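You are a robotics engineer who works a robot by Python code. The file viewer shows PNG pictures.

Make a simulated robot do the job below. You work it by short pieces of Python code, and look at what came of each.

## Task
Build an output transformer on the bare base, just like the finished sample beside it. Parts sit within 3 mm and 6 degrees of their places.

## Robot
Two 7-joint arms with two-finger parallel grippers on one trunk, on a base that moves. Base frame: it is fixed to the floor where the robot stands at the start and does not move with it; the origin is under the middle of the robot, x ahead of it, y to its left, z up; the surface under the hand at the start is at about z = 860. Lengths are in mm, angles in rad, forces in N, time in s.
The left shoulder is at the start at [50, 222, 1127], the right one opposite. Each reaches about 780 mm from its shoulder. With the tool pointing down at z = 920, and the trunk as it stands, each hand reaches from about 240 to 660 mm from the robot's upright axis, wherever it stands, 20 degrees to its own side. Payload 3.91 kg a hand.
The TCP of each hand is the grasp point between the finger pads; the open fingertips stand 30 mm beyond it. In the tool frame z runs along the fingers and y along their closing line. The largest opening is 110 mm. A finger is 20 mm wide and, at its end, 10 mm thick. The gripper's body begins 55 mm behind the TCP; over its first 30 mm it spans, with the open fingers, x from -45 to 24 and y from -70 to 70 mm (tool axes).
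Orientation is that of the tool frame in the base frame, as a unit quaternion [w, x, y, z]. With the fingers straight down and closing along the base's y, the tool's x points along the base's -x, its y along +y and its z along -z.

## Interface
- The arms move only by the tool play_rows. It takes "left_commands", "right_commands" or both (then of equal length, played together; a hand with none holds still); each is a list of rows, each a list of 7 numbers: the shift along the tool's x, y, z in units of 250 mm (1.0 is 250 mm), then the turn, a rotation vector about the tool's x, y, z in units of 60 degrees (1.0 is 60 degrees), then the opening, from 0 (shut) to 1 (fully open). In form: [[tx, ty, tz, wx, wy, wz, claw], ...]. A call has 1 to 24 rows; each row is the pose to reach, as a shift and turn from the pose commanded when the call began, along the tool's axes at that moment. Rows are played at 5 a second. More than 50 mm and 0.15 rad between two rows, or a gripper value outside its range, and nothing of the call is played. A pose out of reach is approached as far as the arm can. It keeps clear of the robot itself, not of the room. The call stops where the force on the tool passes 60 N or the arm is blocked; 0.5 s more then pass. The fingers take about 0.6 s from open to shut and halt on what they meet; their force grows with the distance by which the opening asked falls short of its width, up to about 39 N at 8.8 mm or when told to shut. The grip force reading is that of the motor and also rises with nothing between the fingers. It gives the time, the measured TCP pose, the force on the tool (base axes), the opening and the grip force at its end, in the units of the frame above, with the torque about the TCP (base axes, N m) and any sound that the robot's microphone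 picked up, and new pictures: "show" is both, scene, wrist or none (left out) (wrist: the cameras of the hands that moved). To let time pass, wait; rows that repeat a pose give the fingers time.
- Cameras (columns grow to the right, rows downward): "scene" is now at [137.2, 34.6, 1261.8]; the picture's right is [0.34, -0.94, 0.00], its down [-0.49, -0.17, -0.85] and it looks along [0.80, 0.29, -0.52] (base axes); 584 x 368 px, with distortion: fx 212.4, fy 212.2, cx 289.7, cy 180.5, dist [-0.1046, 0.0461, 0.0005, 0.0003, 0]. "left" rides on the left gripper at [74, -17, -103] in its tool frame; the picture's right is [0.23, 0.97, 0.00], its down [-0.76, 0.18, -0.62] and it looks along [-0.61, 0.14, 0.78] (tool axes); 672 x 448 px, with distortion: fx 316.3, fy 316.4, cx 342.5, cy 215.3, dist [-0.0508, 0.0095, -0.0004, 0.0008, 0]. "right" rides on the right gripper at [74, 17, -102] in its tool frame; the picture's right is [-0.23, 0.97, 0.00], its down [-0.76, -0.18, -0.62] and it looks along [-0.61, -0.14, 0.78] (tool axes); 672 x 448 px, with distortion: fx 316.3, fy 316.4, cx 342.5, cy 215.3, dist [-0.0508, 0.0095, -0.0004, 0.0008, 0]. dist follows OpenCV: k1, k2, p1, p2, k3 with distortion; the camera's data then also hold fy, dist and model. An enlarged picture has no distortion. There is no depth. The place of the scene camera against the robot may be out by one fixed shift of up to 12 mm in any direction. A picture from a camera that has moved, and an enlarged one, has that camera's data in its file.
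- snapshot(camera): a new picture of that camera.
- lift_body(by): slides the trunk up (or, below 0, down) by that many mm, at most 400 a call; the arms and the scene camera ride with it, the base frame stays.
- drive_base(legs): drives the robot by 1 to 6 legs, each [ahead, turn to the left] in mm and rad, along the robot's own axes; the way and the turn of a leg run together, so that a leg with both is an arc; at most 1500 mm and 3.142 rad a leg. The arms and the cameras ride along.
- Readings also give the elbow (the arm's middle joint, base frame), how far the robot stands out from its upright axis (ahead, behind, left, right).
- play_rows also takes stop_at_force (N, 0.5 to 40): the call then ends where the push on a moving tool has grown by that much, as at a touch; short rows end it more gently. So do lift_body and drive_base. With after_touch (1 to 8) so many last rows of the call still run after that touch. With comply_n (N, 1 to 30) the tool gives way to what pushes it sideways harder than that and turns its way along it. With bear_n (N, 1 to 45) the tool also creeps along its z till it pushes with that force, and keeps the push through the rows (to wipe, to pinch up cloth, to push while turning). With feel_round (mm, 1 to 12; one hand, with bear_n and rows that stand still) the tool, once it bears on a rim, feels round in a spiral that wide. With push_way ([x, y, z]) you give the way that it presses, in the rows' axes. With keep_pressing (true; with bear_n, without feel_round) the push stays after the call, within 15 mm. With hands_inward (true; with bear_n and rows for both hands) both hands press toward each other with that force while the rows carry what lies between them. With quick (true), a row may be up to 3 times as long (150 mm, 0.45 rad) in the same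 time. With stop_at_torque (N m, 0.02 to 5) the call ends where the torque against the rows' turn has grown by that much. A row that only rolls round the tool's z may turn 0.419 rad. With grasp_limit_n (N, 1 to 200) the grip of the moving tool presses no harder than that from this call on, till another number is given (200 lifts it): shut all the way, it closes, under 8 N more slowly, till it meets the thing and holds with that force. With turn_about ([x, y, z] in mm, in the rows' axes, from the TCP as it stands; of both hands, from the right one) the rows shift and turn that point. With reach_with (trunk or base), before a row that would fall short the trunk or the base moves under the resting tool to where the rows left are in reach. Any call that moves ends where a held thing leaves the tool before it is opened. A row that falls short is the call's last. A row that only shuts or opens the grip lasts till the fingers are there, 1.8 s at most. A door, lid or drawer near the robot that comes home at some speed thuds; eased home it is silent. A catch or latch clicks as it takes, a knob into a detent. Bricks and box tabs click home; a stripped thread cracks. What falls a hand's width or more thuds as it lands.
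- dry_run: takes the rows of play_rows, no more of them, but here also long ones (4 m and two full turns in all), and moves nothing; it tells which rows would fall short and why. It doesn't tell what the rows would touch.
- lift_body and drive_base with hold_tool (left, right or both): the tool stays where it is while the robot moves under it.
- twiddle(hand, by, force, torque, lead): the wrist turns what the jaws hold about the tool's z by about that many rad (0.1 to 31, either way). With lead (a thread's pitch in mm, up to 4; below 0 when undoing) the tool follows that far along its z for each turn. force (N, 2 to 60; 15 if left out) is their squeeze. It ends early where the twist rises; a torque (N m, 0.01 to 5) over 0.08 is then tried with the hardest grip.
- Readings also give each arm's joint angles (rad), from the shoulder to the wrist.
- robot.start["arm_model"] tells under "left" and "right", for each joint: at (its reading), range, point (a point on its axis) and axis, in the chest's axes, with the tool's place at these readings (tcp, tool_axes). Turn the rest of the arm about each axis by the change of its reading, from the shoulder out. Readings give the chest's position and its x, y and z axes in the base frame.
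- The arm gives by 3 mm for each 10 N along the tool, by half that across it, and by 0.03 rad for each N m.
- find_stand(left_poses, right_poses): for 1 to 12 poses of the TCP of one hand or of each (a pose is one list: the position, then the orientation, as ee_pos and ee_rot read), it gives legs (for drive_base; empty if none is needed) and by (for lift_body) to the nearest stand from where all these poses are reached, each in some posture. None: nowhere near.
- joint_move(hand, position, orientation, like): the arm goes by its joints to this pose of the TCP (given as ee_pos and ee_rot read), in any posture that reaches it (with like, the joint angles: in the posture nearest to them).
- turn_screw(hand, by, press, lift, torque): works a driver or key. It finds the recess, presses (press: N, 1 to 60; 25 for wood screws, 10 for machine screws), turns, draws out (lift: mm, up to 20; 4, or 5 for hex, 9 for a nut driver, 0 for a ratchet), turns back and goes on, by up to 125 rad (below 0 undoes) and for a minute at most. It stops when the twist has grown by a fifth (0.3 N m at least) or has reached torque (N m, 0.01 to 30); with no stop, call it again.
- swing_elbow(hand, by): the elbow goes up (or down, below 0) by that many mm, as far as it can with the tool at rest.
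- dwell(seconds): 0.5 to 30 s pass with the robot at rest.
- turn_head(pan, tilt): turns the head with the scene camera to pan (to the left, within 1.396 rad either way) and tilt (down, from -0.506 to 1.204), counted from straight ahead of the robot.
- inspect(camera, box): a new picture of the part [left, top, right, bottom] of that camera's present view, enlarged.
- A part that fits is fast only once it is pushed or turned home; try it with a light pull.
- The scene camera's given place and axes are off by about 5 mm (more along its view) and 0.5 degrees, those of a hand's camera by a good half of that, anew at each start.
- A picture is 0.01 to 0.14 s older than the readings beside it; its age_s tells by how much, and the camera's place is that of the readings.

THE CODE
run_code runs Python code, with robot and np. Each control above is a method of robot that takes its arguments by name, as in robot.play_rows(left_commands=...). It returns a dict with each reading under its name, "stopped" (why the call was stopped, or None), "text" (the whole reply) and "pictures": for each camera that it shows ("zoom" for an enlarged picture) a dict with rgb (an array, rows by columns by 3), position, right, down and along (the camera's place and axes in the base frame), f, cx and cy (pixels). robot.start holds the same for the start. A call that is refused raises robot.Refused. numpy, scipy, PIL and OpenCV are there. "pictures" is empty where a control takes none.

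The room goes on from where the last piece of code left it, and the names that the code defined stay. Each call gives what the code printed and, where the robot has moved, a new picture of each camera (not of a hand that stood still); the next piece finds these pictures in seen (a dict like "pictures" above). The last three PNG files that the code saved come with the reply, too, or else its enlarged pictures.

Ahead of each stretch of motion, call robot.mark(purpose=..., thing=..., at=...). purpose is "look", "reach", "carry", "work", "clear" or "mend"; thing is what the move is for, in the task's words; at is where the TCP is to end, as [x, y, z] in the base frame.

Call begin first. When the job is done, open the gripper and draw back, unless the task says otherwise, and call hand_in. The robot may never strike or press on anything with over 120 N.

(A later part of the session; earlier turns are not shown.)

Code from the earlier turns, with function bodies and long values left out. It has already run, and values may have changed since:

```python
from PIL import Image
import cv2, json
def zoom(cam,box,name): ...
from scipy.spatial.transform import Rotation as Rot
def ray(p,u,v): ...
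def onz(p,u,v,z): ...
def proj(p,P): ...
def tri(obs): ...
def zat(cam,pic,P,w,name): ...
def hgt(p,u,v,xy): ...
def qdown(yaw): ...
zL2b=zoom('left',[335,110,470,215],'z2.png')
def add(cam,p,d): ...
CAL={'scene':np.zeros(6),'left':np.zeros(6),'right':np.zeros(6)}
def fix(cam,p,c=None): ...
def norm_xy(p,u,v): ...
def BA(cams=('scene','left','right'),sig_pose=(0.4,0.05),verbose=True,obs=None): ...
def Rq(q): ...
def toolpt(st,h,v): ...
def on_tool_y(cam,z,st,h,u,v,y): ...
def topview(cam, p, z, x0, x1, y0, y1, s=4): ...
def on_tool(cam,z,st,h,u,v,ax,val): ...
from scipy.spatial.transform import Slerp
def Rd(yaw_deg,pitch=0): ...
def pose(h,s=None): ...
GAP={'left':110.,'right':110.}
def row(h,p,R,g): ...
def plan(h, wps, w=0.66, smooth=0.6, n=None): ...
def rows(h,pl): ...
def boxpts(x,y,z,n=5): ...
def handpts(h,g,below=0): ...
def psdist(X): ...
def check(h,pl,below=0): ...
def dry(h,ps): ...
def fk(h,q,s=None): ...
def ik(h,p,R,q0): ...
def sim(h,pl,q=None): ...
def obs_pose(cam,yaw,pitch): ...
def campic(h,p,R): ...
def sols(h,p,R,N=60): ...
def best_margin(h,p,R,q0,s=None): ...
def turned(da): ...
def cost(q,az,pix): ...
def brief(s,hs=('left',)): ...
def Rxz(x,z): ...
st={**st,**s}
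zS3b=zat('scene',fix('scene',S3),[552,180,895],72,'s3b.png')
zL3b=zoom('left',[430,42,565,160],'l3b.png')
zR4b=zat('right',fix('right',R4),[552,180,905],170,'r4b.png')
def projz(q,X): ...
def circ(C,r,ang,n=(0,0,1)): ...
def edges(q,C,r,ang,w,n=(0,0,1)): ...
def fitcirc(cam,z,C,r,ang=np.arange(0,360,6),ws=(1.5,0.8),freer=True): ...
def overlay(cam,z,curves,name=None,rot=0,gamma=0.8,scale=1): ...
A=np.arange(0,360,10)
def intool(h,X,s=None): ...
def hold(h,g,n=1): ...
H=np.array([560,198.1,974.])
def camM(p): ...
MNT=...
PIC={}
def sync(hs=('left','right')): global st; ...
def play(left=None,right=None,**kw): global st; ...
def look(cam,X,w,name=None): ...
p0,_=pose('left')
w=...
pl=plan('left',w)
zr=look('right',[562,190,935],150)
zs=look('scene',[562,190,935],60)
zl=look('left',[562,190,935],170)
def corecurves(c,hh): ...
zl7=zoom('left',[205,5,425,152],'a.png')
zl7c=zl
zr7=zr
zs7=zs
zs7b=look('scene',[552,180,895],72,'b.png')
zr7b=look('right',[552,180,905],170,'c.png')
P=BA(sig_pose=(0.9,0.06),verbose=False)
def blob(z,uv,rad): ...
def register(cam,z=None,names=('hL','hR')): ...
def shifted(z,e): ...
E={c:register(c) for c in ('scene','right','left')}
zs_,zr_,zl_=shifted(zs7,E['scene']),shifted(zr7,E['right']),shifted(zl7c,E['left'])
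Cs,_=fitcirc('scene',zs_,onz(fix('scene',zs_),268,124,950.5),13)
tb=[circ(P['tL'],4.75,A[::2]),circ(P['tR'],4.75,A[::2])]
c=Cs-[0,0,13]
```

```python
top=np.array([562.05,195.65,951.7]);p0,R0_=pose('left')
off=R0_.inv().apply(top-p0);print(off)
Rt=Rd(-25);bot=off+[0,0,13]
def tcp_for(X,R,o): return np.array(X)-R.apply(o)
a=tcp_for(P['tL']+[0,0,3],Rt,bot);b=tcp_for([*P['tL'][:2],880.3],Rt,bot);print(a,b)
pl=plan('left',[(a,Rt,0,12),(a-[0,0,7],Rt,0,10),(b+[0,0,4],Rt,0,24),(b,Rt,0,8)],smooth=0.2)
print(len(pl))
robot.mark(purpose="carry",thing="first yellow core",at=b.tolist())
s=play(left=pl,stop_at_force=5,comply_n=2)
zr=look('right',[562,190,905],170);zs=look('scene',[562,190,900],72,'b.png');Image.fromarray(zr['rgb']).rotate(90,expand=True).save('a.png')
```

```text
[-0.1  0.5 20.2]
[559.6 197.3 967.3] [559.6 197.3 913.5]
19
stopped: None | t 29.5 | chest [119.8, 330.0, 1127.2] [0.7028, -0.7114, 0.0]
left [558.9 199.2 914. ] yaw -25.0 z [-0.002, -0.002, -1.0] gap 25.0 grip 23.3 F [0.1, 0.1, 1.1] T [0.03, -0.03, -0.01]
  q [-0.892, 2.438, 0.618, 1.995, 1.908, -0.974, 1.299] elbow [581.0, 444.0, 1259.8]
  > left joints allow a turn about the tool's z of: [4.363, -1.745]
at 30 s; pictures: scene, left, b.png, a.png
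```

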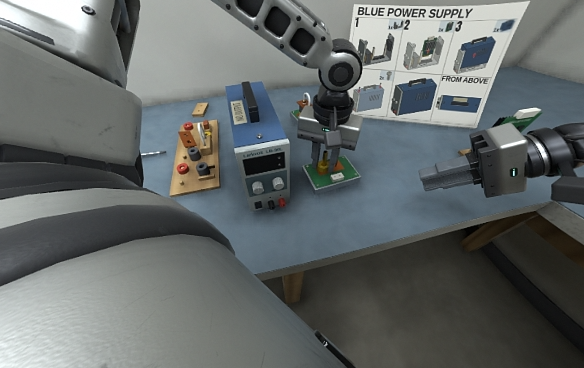

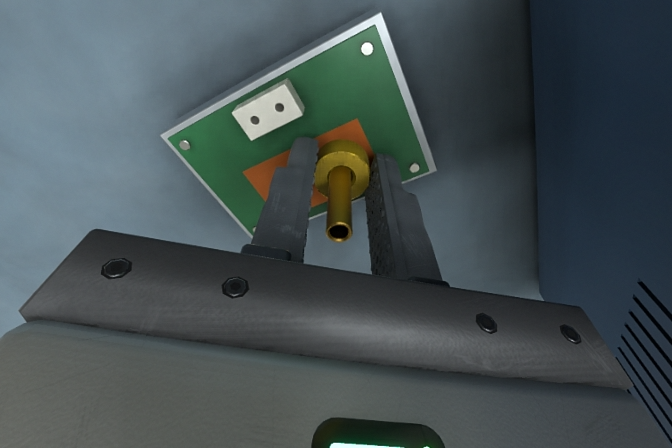

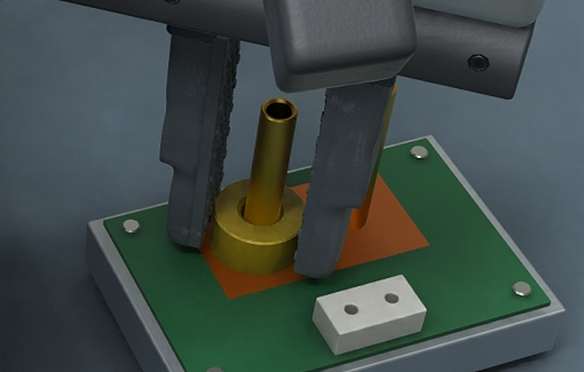

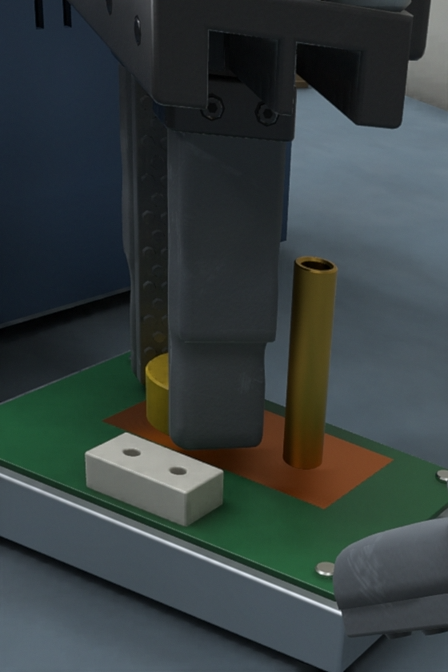

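```python
def leave_and_go(H,Rh,gopen,gend,thing,nxt,rise=60):
    p0,R0_=pose('left')
    robot.mark(purpose="clear",thing=thing,at=p0.tolist())
    play(left=hold('left',gopen))
    p0,R0_=pose('left');H=np.array(H,float)
    w=[(p0+[0,0,rise],R0_,gopen,110),([p0[0],p0[1]-2,1112],R0_,gopen,220),([H[0]-8,H[1]+2,1112],Rh,gend,220),(H+[0,0,40],Rh,gend,200),(H,Rh,gend,100)]
    pl=plan('left',w);check('left',pl)
    robot.mark(purpose="reach",thing=nxt,at=H.tolist())
    return play(left=pl)
y2a,_=fitcirc('left',zL2b,onz(fix('left',zL2b),253,250,882),13);y2b,_=fitcirc('left',zL3b,onz(fix('left',zL3b),194,268,882),13);print(y2a,y2b)
s=leave_and_go([714,489,945],Rd(10.9),34,34,"first yellow core","second yellow core")
zl=look('left',[712,497,882],170,'a.png')
C,rr=fitcirc('left',zl,[714,489,882.3],13,ws=(2.5,1.5,0.8));print(C,rr,intool('left',C))
overlay('left',zl,[circ(C,rr,A)],'a.png')
zs=look('scene',[712,497,900],60,'b.png')
```

```text
[714.5 489.5 882. ] [713.9 489.6 882. ]
stopped: None | t 30.1 | chest [119.7, 329.9, 1127.2] [0.7028, -0.7114, 0.0]
left [558.7 199.7 914.1] yaw -25.4 z [-0.005, -0.0, -1.0] gap 34.0 grip 0.1 F [1.3, 0.2, 0.5] T [0.0, 0.0, -0.02]
  q [-0.897, 2.436, 0.62, 1.991, 1.909, -0.974, 1.286] elbow [578.5, 440.8, 1260.2]
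  > left_mean force: [0.32, 0.12, 0.73]
  > right_mean force: [-0.48, -0.08, -0.18]
  > left joints allow a turn about the tool's z of: [4.363, -1.745]
left 22 rows; least gap to supply 26 at row 20
stopped: None | t 35.0 | chest [120.4, 328.2, 1125.8] [0.7028, -0.7114, 0.0]
left [712.3 488.8 946.2] yaw 10.9 z [0.005, -0.001, -1.0] gap 34.0 grip 0.2 F [-0.7, 0.7, 0.3] T [-0.01, 0.02, -0.02]
  q [0.613, 1.864, -0.808, 1.777, 1.772, -1.353, 0.974] elbow [499.6, 677.0, 1192.8]
  > left joints allow a turn about the tool's z of: [3.84, -2.618]
[715.4 487.4 882.3] 13.041633089645714 [-2.5 -1.9 63.9]
at 35 s; pictures: scene, left, a.png, b.png
```

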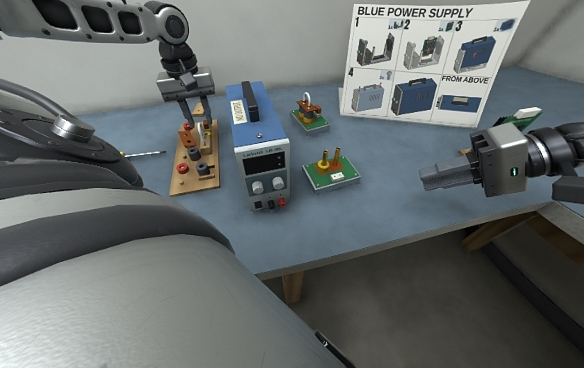

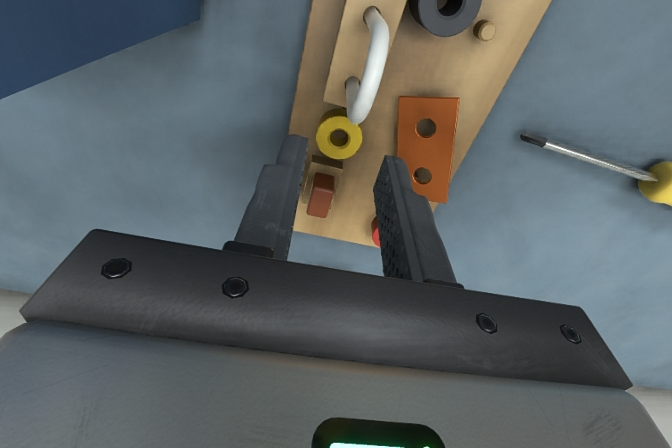

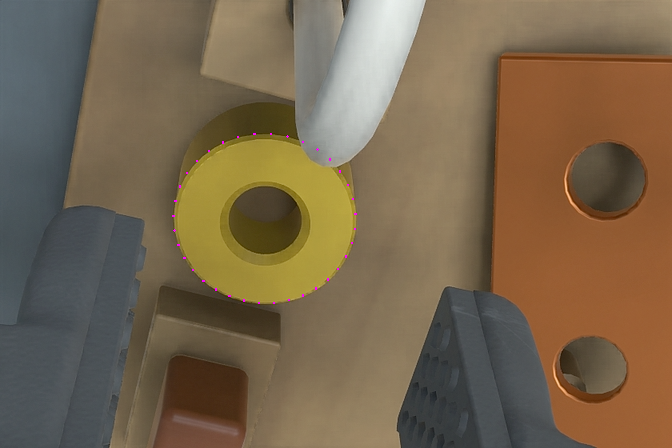

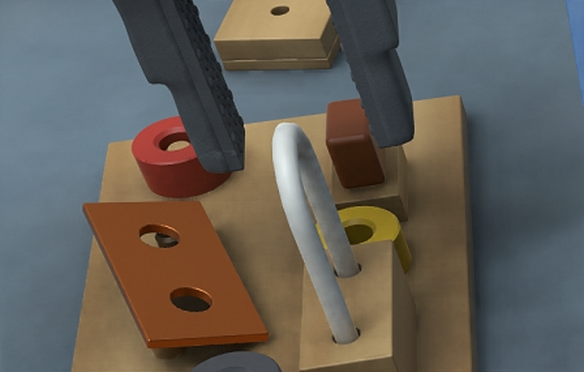

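```python
zL8p=zoom('left',[335,88,515,208],'p.png');zL8w=zoom('left',[260,0,455,130],'w.png');zL8c=zoom('left',[270,148,382,223],'c.png');zS8=zs;zL8y=zl;st8=st
zL8h=zoom('left',[370,114,482,189],'h.png')
tgt=np.array([C[0],C[1],902.5])-Rd(10.9).apply([0,-0.7,0])
robot.mark(purpose="reach",thing="second yellow core",at=tgt.tolist())
pl=plan('left',[(tgt+[0,0,22],Rd(10.9),34,60),(tgt,Rd(10.9),34,40)],smooth=0.4)
s=play(left=pl)
zl=zoom('left',[270,115,435,225],'a.png')
C,rr=fitcirc('left',zl,C,13);print(C,rr,intool('left',C))
overlay('left',zl,[circ(C,rr,A)],'a.png')
zL9p=look('left',[702,537,882],200,'p.png');zL9c=look('left',[742,492,895],130);st9=st;zL9y=zl
Image.fromarray(zL8h['rgb']).crop((220,0,440,448)).resize((660,1344),Image.BICUBIC).rotate(90,expand=True).save('h.png')
```

```text
stopped: None | t 36.6 | chest [120.4, 328.3, 1125.8] [0.7028, -0.7114, 0.0]
left [715.8 489.8 901.8] yaw 11.0 z [-0.004, 0.001, -1.0] gap 34.0 grip 0.1 F [-0.4, -1.2, 0.0] T [0.01, 0.01, -0.02]
  q [0.569, 1.808, -0.874, 1.749, 1.726, -1.258, 0.976] elbow [506.5, 669.9, 1178.4]
  > left joints allow a turn about the tool's z of: [3.84, -1.92]
[715.3 488.5 882.3] 12.910964412606049 [ 0.7 -1.2 19.5]
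at 37 s; pictures: scene, left, a.png, p.png, h.png
```

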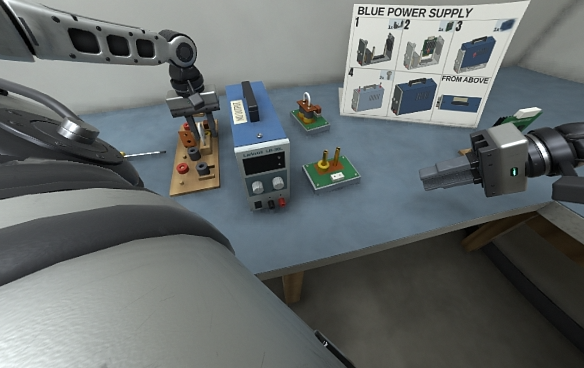

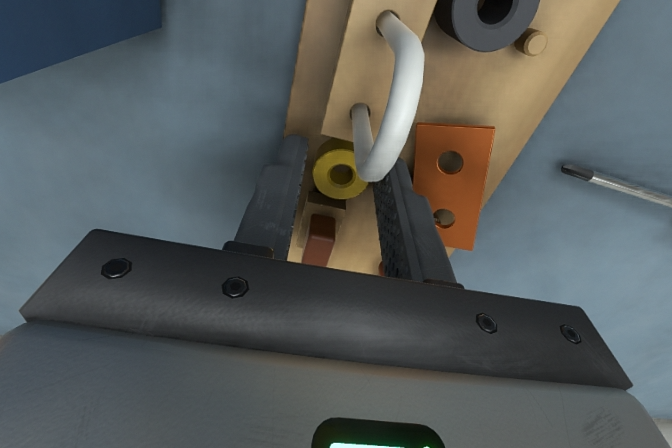

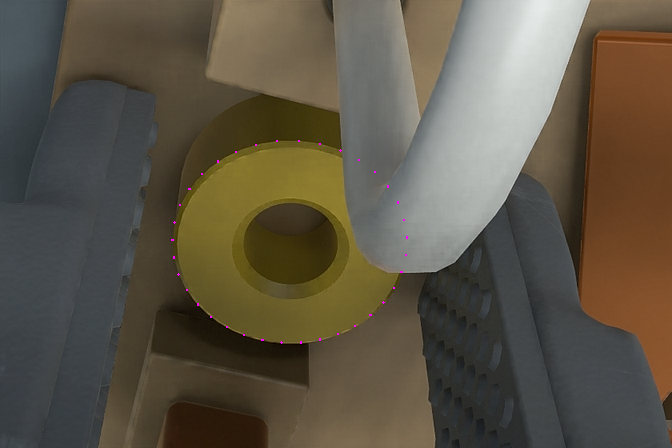

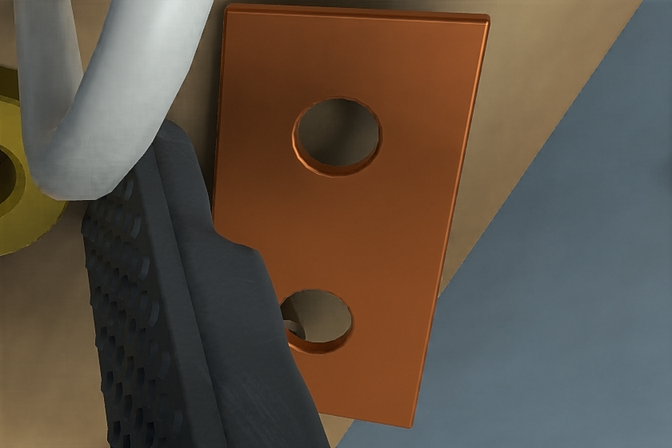

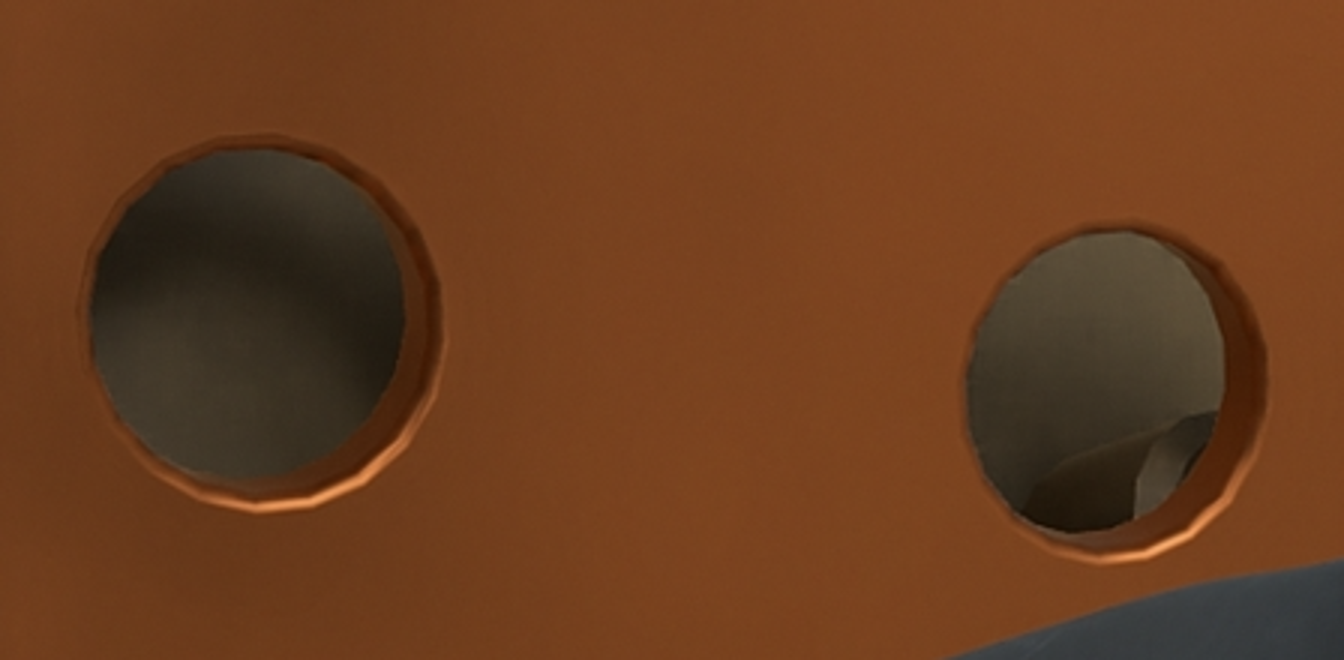

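```python
def carry(H,Rh,thing,below=5,top=1115):
    p0,R0_=pose('left');H=np.array(H,float)
    w=[(p0+[0,0,40],R0_,0,90),([p0[0],p0[1]+3,1010],R0_,0,200),([p0[0]-3,p0[1],top],Slerp([0,1],Rot.concatenate([R0_,Rh]))(0.12),0,220),([H[0],H[1]-1,top],Rh,0,220),(H+[0,0,35],Rh,0,200),(H,Rh,0,90)]
    pl=plan('left',w);check('left',pl,below=below)
    robot.mark(purpose="carry",thing=thing,at=H.tolist())
    return play(left=pl)
def views(X,ws=(60,150,170)):
    return {c:shifted(look(c,X,w),register(c)) for c,w in zip(('scene','right','left'),ws)}
def core_est(V,zin,hh):
    # top centre from the left and scene views; the radius in the left view fixes the height
    g=toolpt(st,'left',[0,0,zin]);out=[]
    for dz in (-1,0,1):
        l,rl=fitcirc('left',V['left'],g+[0,0,dz],13,ws=(2,1.2,.7));s_,rs=fitcirc('scene',V['scene'],l,13,ws=(1.5,.8));out.append((l,rl,s_))
        print(l.round(2).tolist(),round(rl,2),s_.round(2).tolist(),round(rs,2))
    return out
def show(V,curves):
    tb=[circ(P['tL'],4.75,A[::2]),circ(P['tR'],4.75,A[::2])]
    overlay('right',V['right'],curves+tb,'a.png',90);overlay('scene',V['scene'],curves+tb,'b.png');overlay('left',V['left'],curves+tb,'c.png')
s=play(left=hold('left',0))
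assert 23<st['left_finger_gap']<27
s=carry([566.3,170.5,972],Rd(-55),"second yellow core")
V=views([566,175,935]);o=core_est(V,20,13)
show(V,corecurves(o[1][0]-[0,0,13],13))
```

```text
stopped: None | t 37.5 | chest [120.4, 328.2, 1125.8] [0.7028, -0.7114, 0.0]
left [715.8 489.9 901.7] yaw 11.0 z [-0.004, 0.002, -1.0] gap 24.5 grip 19.2 F [0.0, 0.0, -0.2] T [-0.02, -0.02, -0.01]
  q [0.569, 1.808, -0.874, 1.749, 1.726, -1.257, 0.976] elbow [506.5, 669.9, 1178.4]
  > left_mean force: [0.0, -0.14, -0.02]
  > right_mean force: [0.0, 0.02, -0.07]
  > left joints allow a turn about the tool's z of: [3.84, -1.92]
left 22 rows; least gap to supply 28 at row 1
stopped: stopped in row 5 (left hand): the held thing left the tool; the commanded pose is now the measured one | t 39.0 | chest [120.5, 328.2, 1125.8] [0.7028, -0.7114, -0.0001]
left [714.4 491.  986.4] yaw 11.0 z [-0.009, -0.001, -1.0] gap 2.3 grip 0.1 F [0.0, 0.7, 0.0] T [-0.01, 0.0, 0.0]
  q [0.63, 1.874, -0.7, 1.74, 1.81, -1.491, 0.953] elbow [495.3, 675.5, 1195.7]
  > left joints allow a turn about the tool's z of: [3.84, -2.094]
  > stopped in row 5 (left hand): the held thing left the tool; the commanded pose is now the measured one
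scene shift [[-0.39, -0.1, -0.3], [-0.29, -0.15, -0.19]]
right shift [[-0.31, 0.52, 0.42], [-0.18, 0.58, 0.61]]
Traceback (most recent call last):
  File "code33", line 23, in <module>
    V=views([566,175,935]);o=core_est(V,20,13)
  File "code33", line 9, in views
    return {c:shifted(look(c,X,w),register(c)) for c,w in zip(('scene','right','left'),ws)}
                                  ~~~~~~~~^^^
  File "code29", line 16, in register
    dist=(P[k]-q['position'])@q['along'];uv=blob(z,projz(q,P[k])[0],4*z['f']/dist)
                                            ~~~~^^^^^^^^^^^^^^^^^^^^^^^^^^^^^^^^^^
  File "code29", line 9, in blob
    m=(xx-uv[0])**2+(yy-uv[1])**2<rad**2;hi_=np.percentile(g[m],70);w_=m&(g<hi_*0.8)
                                             ~~~~~~~~~~~~~^^^^^^^^^
IndexError: index -1 is out of bounds for axis 0 with size 0
at 39 s; pictures: scene, left, 146_zoom.png, 148_zoom.png, 150_zoom.png
```

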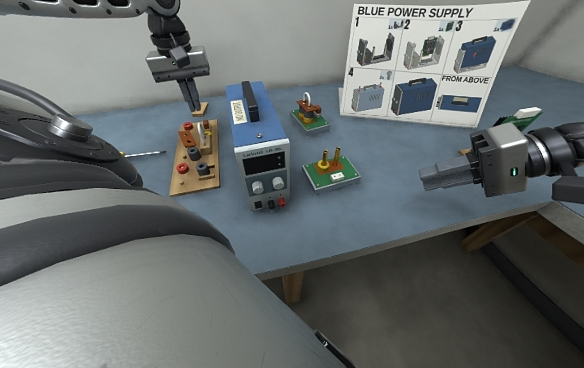

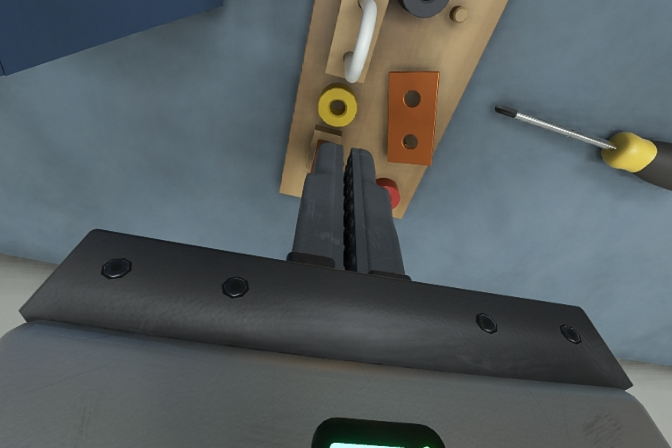

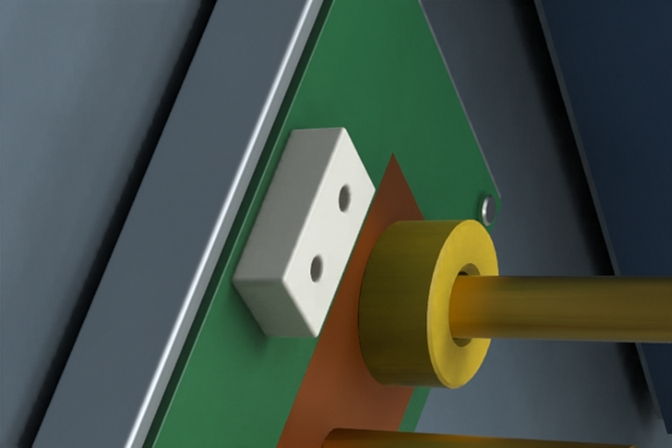

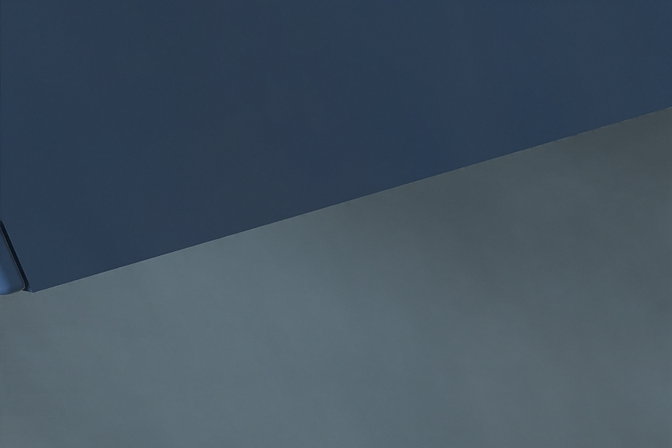

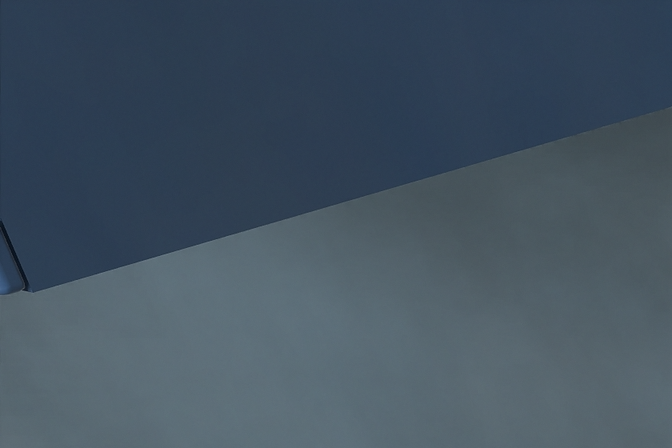

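```python
zl=look('left',[712,492,882],130,'a.png')
C2,rr=fitcirc('left',zl,C,13,ws=(3,1.5,.8));print(C2,rr,intool('left',C2))
zs=look('scene',[712,497,900],60,'b.png')
zL10=look('left',[705,510,882],230);zL10y=zl
i1,T=topview('left',zL10,882.3,670,770,460,580,5);i2,T=topview('left',zL8y,882.3,670,770,460,580,5);i3,T=topview('left',zL9y,882.3,670,770,460,580,5);i4,T=topview('left',zL2b,882.3,670,770,460,580,5)
W=Image.new('RGB',(1200,1000));W.paste(i1,(0,0));W.paste(i2,(600,0));W.paste(i3,(0,500));W.paste(i4,(600,500));W.save('c.png')
q8=fix('left',zL8y);q9=fix('left',zL9y)
print('wire block far corner',onz(q8,201,75,893.7),onz(q9,206,78,893.7))
print('cap block near foot',onz(q8,162,286,868.7),onz(q8,280,313,868.7))
```

```text
[714.3 487.1 882.3] 12.936680769512858 [ -0.   -3.9 104.1]
wire block far corner [695.8 470.3 893.7] [695.7 471.4 893.7]
cap block near foot [738.3 479.2 868.7] [734.9 498.6 868.7]
at 39 s; pictures: a.png, b.png, c.png
```

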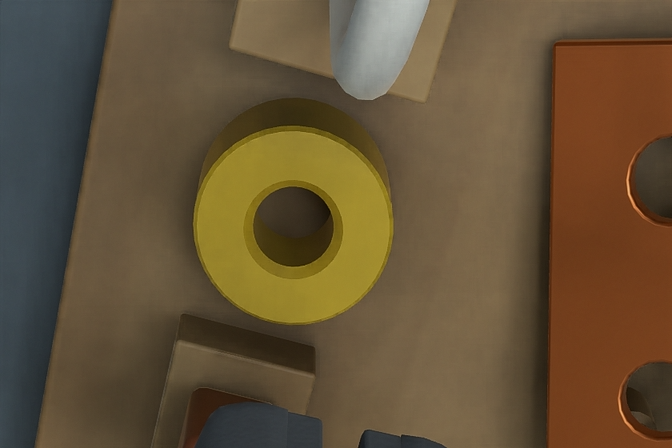

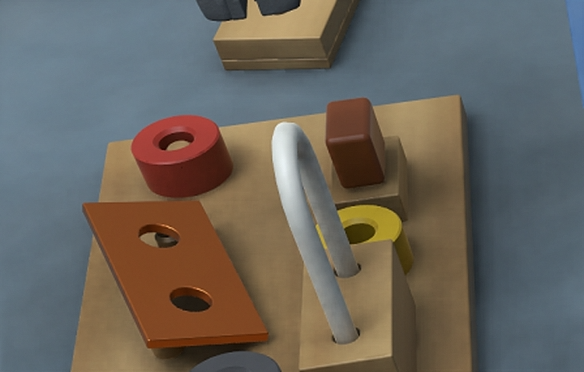

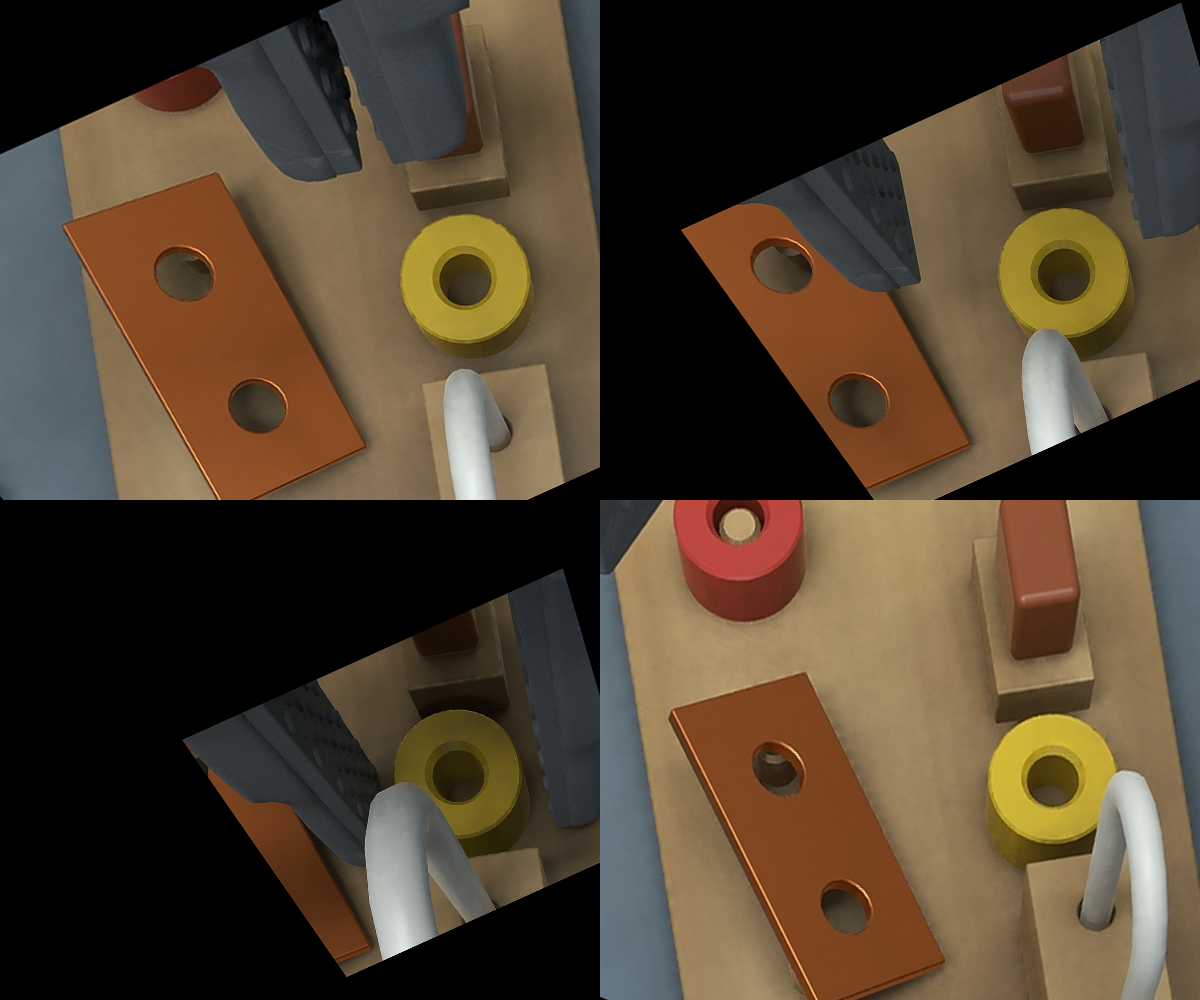

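```python
sync();GAP['left']=st['left_finger_gap']
tgt=np.array([714.6,488.3,902.3])
robot.mark(purpose="mend",thing="second yellow core",at=tgt.tolist())
pl=plan('left',[(tgt+[0,0,55],Rd(10.9),35,60),(tgt+[0,0,20],Rd(10.9),35,60),(tgt,Rd(10.9),35,40)],smooth=0.4)
s=play(left=pl)
zl=zoom('left',[270,115,435,225],'a.png')
C,rr=fitcirc('left',zl,C,13);it=intool('left',C);print(C,rr,it)
assert abs(it[0])<3 and abs(it[1]+.7)<2.5
s=play(left=hold('left',0,3),grasp_limit_n=28)
zl=zoom('left',[270,115,435,225],'b.png')
C,rr=fitcirc('left',zl,C,13);it=intool('left',C);print(C,rr,it)
zs=look('scene',[712,497,900],60,'c.png')
```

```text
stopped: None | t 41.3 | chest [120.5, 328.2, 1125.8] [0.7028, -0.7114, 0.0]
left [715.2 488.2 903.9] yaw 10.9 z [0.002, -0.001, -1.0] gap 34.7 grip 0.0 F [0.9, -0.4, -1.2] T [-0.03, 0.01, 0.0]
  q [0.567, 1.817, -0.876, 1.759, 1.728, -1.248, 0.981] elbow [508.5, 669.3, 1181.4]
  > left joints allow a turn about the tool's z of: [3.84, -1.92]
[716.5 486.9 882.3] 13.027913141466074 [-1.  -1.5 21.6]
stopped: None | t 42.5 | chest [120.4, 328.2, 1125.8] [0.7028, -0.7114, 0.0]
left [715.2 488.2 903.7] yaw 10.9 z [0.002, -0.001, -1.0] gap 23.3 grip 24.7 F [0.4, 0.2, -0.4] T [0.02, -0.02, -0.01]
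  q [0.567, 1.817, -0.876, 1.759, 1.728, -1.246, 0.981] elbow [508.8, 667.9, 1182.7]
  > left_mean force: [0.0, 0.06, -0.06]
  > right_mean force: [0.04, 0.08, -0.28]
  > left joints allow a turn about the tool's z of: [3.84, -1.92]
[716.2 487.8 882.3] 13.104075384597845 [-0.9 -0.6 21.4]
at 42 s; pictures: scene, left, a.png, b.png, c.png
```

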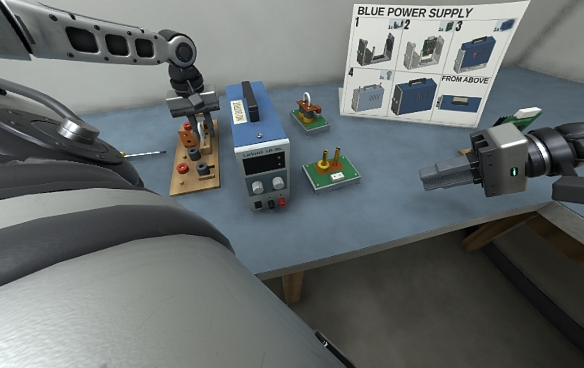

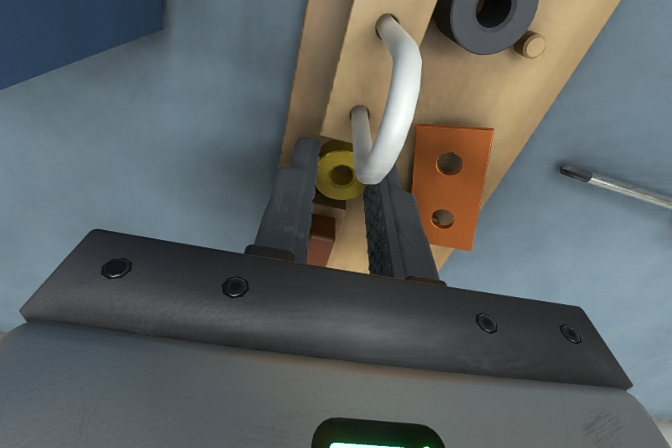

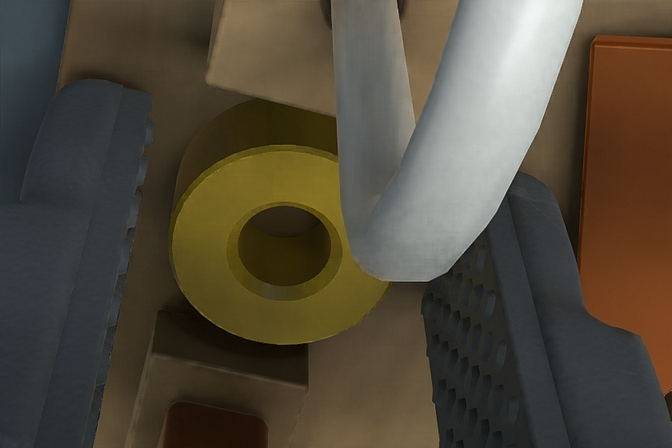

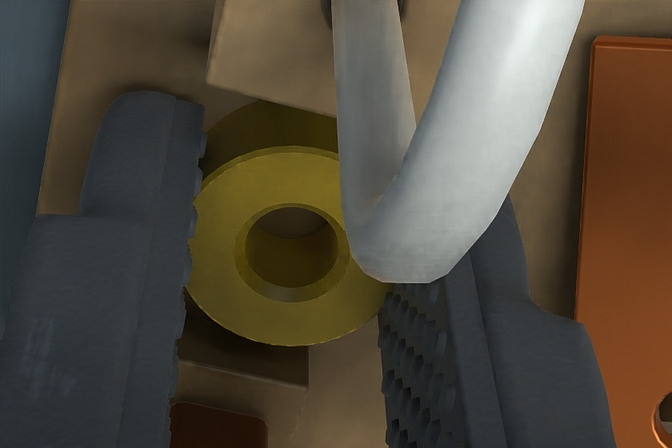

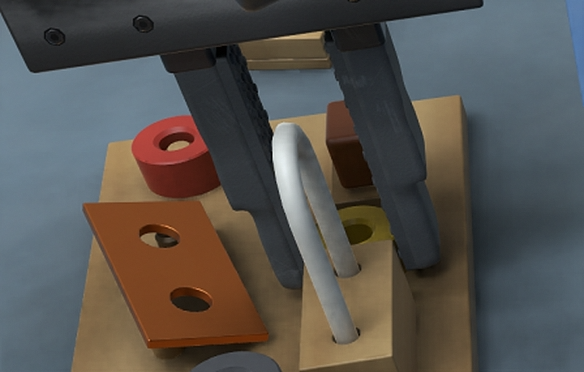

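```python
sync();p0,R0_=pose('left')
robot.mark(purpose="carry",thing="second yellow core",at=(p0+[0,0,35]).tolist())
s=play(left=plan('left',[(p0+[0,0,35],R0_,0,25)],smooth=0.4),stop_at_force=6)
zl=zoom('left',[270,115,435,225],'b.png')
C,rr=fitcirc('left',zl,toolpt(st,'left',it),13);print(C,rr,intool('left',C))
zs=look('scene',[712,497,910],60,'c.png')
```

```text
stopped: None | t 44.5 | chest [120.4, 328.2, 1125.8] [0.7028, -0.7114, 0.0]
left [715.4 488.5 938.1] yaw 10.8 z [0.001, -0.001, -1.0] gap 23.3 grip 25.1 F [-0.3, 0.6, 0.5] T [-0.02, 0.0, 0.02]
  q [0.595, 1.848, -0.808, 1.763, 1.763, -1.34, 0.972] elbow [502.7, 670.8, 1190.3]
  > left joints allow a turn about the tool's z of: [3.84, -2.618]
[716.3 487.8 916.7] 13.020194929289616 [-0.8 -0.8 21.4]
at 45 s; pictures: scene, left, b.png, c.png
```

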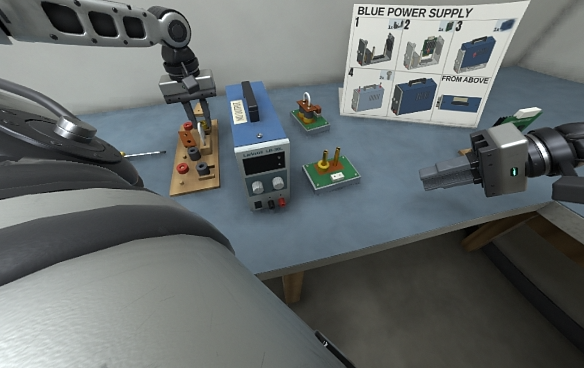

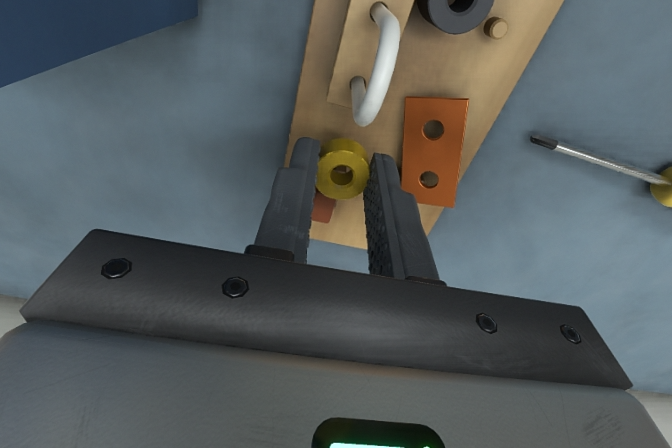

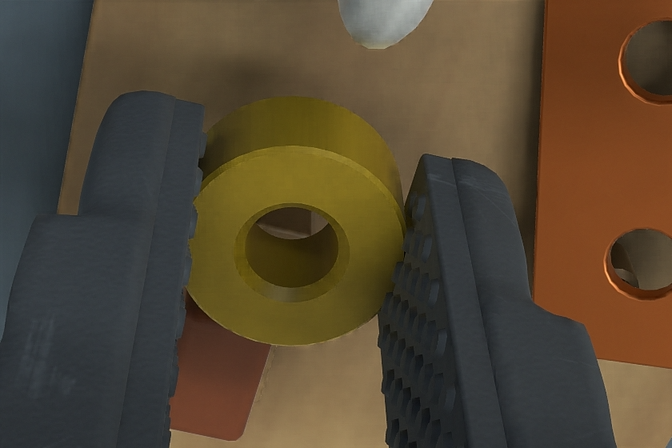

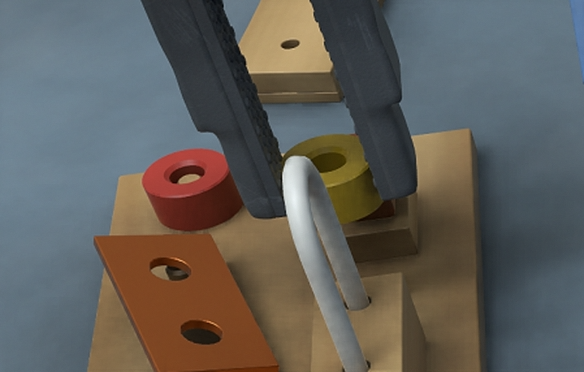

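```python
def carry(H,Rh,thing,below=5,top=1115,first=40):
    p0,R0_=pose('left');H=np.array(H,float)
    w=([(p0+[0,0,first],R0_,0,60)] if first else [])+[([p0[0],p0[1]+3,max(1010,p0[2]+first+5)],R0_,0,170),([p0[0]-3,p0[1],top],Slerp([0,1],Rot.concatenate([R0_,Rh]))(0.12),0,220),([H[0],H[1]-1,top],Rh,0,220),(H+[0,0,35],Rh,0,200),(H,Rh,0,90)]
    pl=plan('left',w)
    if len(pl)>24: pl=plan('left',w,n=24)
    check('left',pl,below=below)
    robot.mark(purpose="carry",thing=thing,at=H.tolist())
    return play(left=pl)
s=carry([566.3,170.5,972],Rd(-55),"second yellow core",first=0)
assert s['stopped'] is None
V=views([566,175,935]);o=core_est(V,21,13)
show(V,corecurves(o[1][0]-[0,0,13],13))
```

```text
left 21 rows; least gap to supply 26 at row 1
stopped: None | t 49.0 | chest [120.4, 328.3, 1126.0] [0.7028, -0.7114, 0.0001]
left [566.7 170.9 972. ] yaw -55.2 z [-0.002, 0.003, -1.0] gap 23.3 grip 25.2 F [-0.4, -0.1, -0.7] T [0.0, -0.02, -0.01]
  q [-0.922, 2.423, 0.84, 1.874, 1.976, -1.206, 0.73] elbow [581.7, 441.3, 1254.0]
  > left joints allow a turn about the tool's z of: [3.665, -2.269]
scene shift [[-0.37, -0.07, -0.29], [-0.28, -0.17, -0.18]]
right shift [[-0.37, 0.57, 0.42], [-0.23, 0.62, 0.59]]
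left shift [[0.32, -1.09, 0.26], [0.32, -0.96, 0.3]]
[566.73, 170.63, 949.95] 12.56 [566.16, 169.8, 949.95] 12.7
[566.89, 168.85, 950.95] 13.03 [565.45, 169.2, 950.95] 12.65
[566.44, 169.27, 951.95] 12.92 [566.38, 170.23, 951.95] 13.5
at 49 s; pictures: scene, left, a.png, b.png, c.png
```

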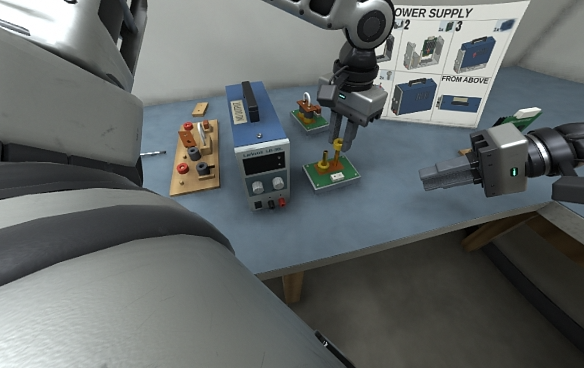

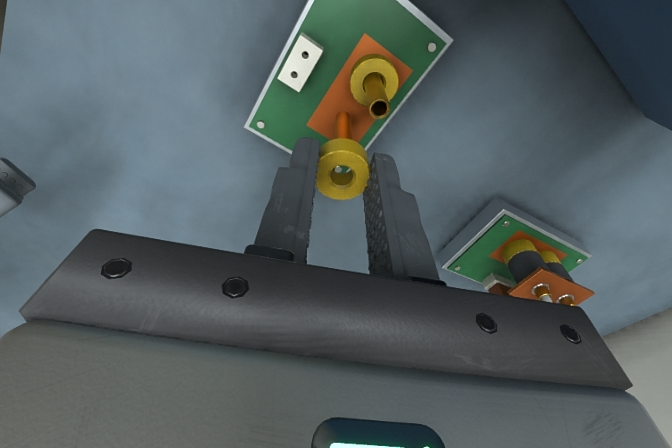

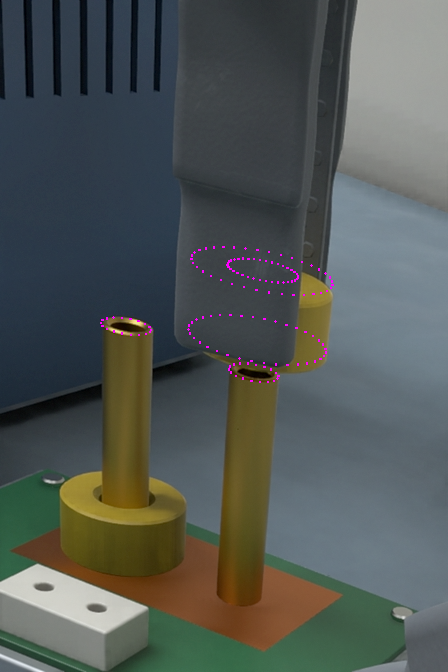

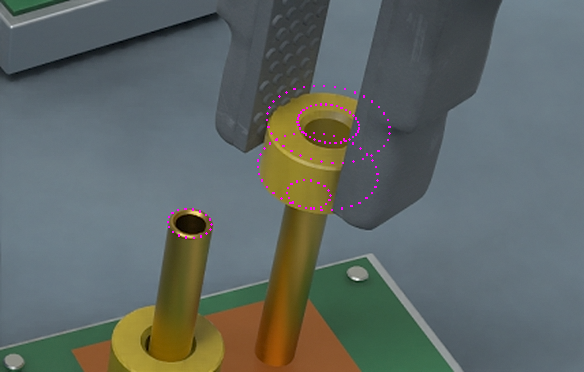

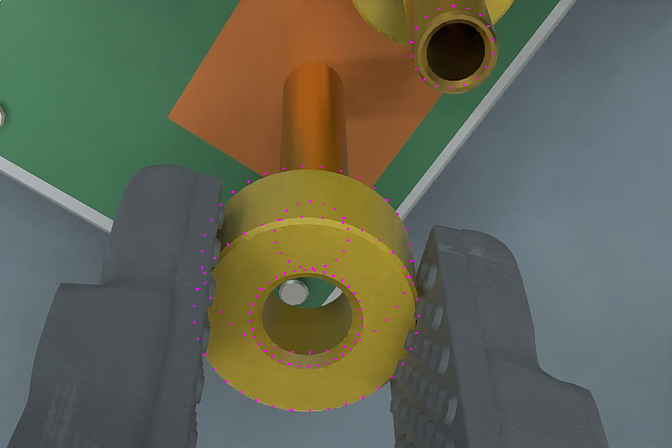

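```python
def lower_core(top,hh,tube,zseat,Rt,thing):
    p0,R0_=pose('left');bot=R0_.inv().apply(np.array(top)-p0)+[0,0,hh]
    a=tcp_for(P[tube]+[0,0,2],Rt,bot);b=tcp_for([*P[tube][:2],zseat-0.7],Rt,bot);print(bot,a,b)
    pl=plan('left',[(a,Rt,0,12),(a-[0,0,6],Rt,0,10),(b+[0,0,3],Rt,0,24),(b,Rt,0,8)],smooth=0.2)
    robot.mark(purpose="carry",thing=thing,at=b.tolist())
    s=play(left=pl,stop_at_force=5,comply_n=2)
    zr=look('right',[562,185,905],170);look('scene',[562,185,900],72,'b.png');Image.fromarray(zr['rgb']).rotate(90,expand=True).save('a.png')
    return s
s=lower_core([567.2,168.9,949.5],13,'tR',881.2,Rd(-55),"second yellow core")
```

```text
[-2.  -0.7 35.4] [566.5 171.6 968.5] [566.5 171.6 915.9]
stopped: None | t 52.6 | chest [120.2, 328.4, 1126.0] [0.7028, -0.7114, 0.0003]
left [566.9 171.4 916.1] yaw -54.7 z [0.001, 0.002, -1.0] gap 23.3 grip 25.0 F [-0.5, 1.3, 2.8] T [0.02, 0.02, 0.0]
  q [-1.025, 2.45, 0.78, 1.878, 1.881, -1.075, 0.778] elbow [587.5, 426.5, 1239.0]
  > left joints allow a turn about the tool's z of: [3.84, -2.269]
at 53 s; pictures: scene, left, b.png, a.png
```

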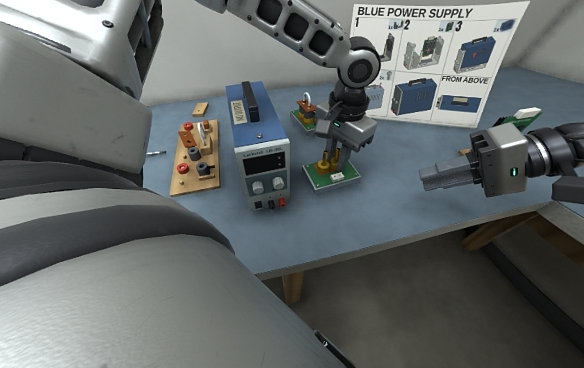

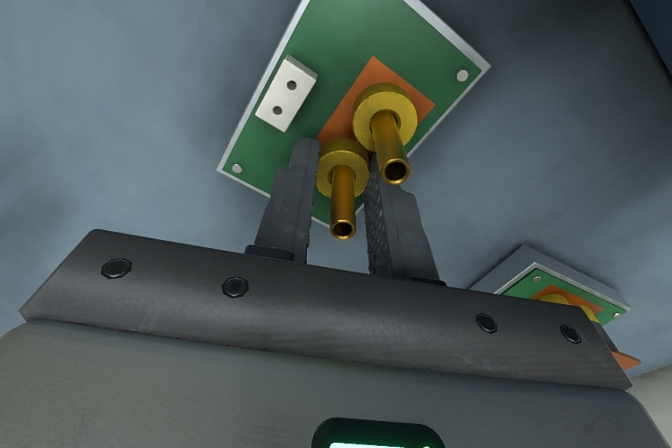

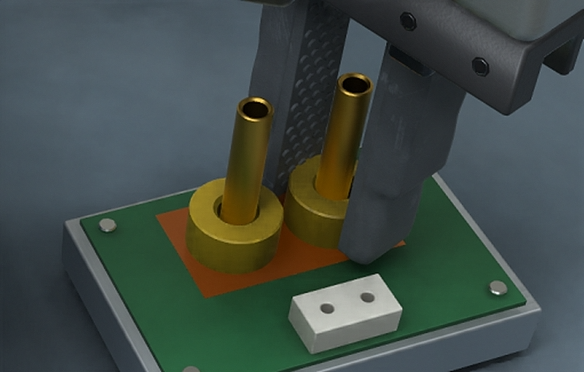

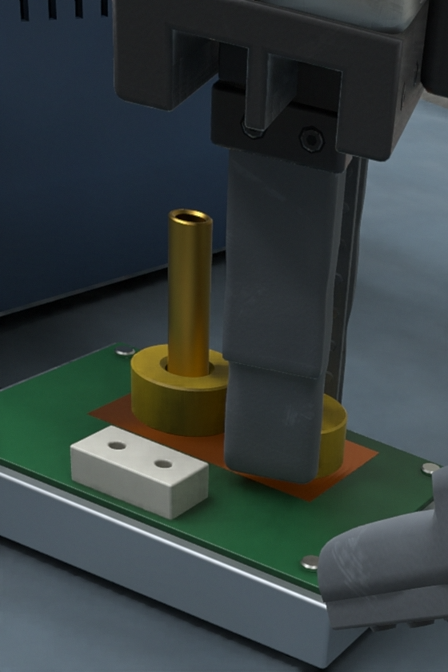

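```python
s=leave_and_go([579.5,470.5,950],Rd(10),34,37,"second yellow core","first grey core")
assert s['stopped'] is None
zl=look('left',[579,471,893],170)
C,rr=fitcirc('left',zl,[579.5,470,894.3],13,ws=(2.5,1.5,0.8));print(C,rr,intool('left',C))
overlay('left',zl,[circ(C,rr,A)],'a.png')
```

```text
stopped: None | t 53.2 | chest [120.4, 328.3, 1125.9] [0.7028, -0.7114, 0.0]
left [566.  169.7 915. ] yaw -54.6 z [-0.001, 0.002, -1.0] gap 34.4 grip 0.1 F [-0.1, -0.5, -1.0] T [0.01, -0.02, 0.02]
  q [-1.026, 2.45, 0.778, 1.88, 1.88, -1.073, 0.778] elbow [590.5, 424.5, 1236.2]
  > left_mean force: [-0.09, 0.32, 1.05]
  > right_mean force: [0.21, -0.2, -0.2]
  > left joints allow a turn about the tool's z of: [3.84, -2.269]
left 23 rows; least gap to supply 25 at row 2
stopped: None | t 59.0 | chest [120.4, 328.2, 1125.8] [0.7028, -0.7114, 0.0]
left [580.8 471.5 947.3] yaw 9.6 z [0.003, -0.004, -1.0] gap 37.2 grip 0.1 F [0.1, -0.2, 0.5] T [0.0, -0.04, -0.04]
  q [0.922, 2.094, -1.087, 2.332, 1.733, -1.288, 1.251] elbow [433.1, 708.9, 1215.4]
  > left joints allow a turn about the tool's z of: [4.189, -1.745]
[579.7 469.5 894.3] 12.93076000255508 [ 1.5 -1.5 53. ]
at 59 s; pictures: scene, left, a.png
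```

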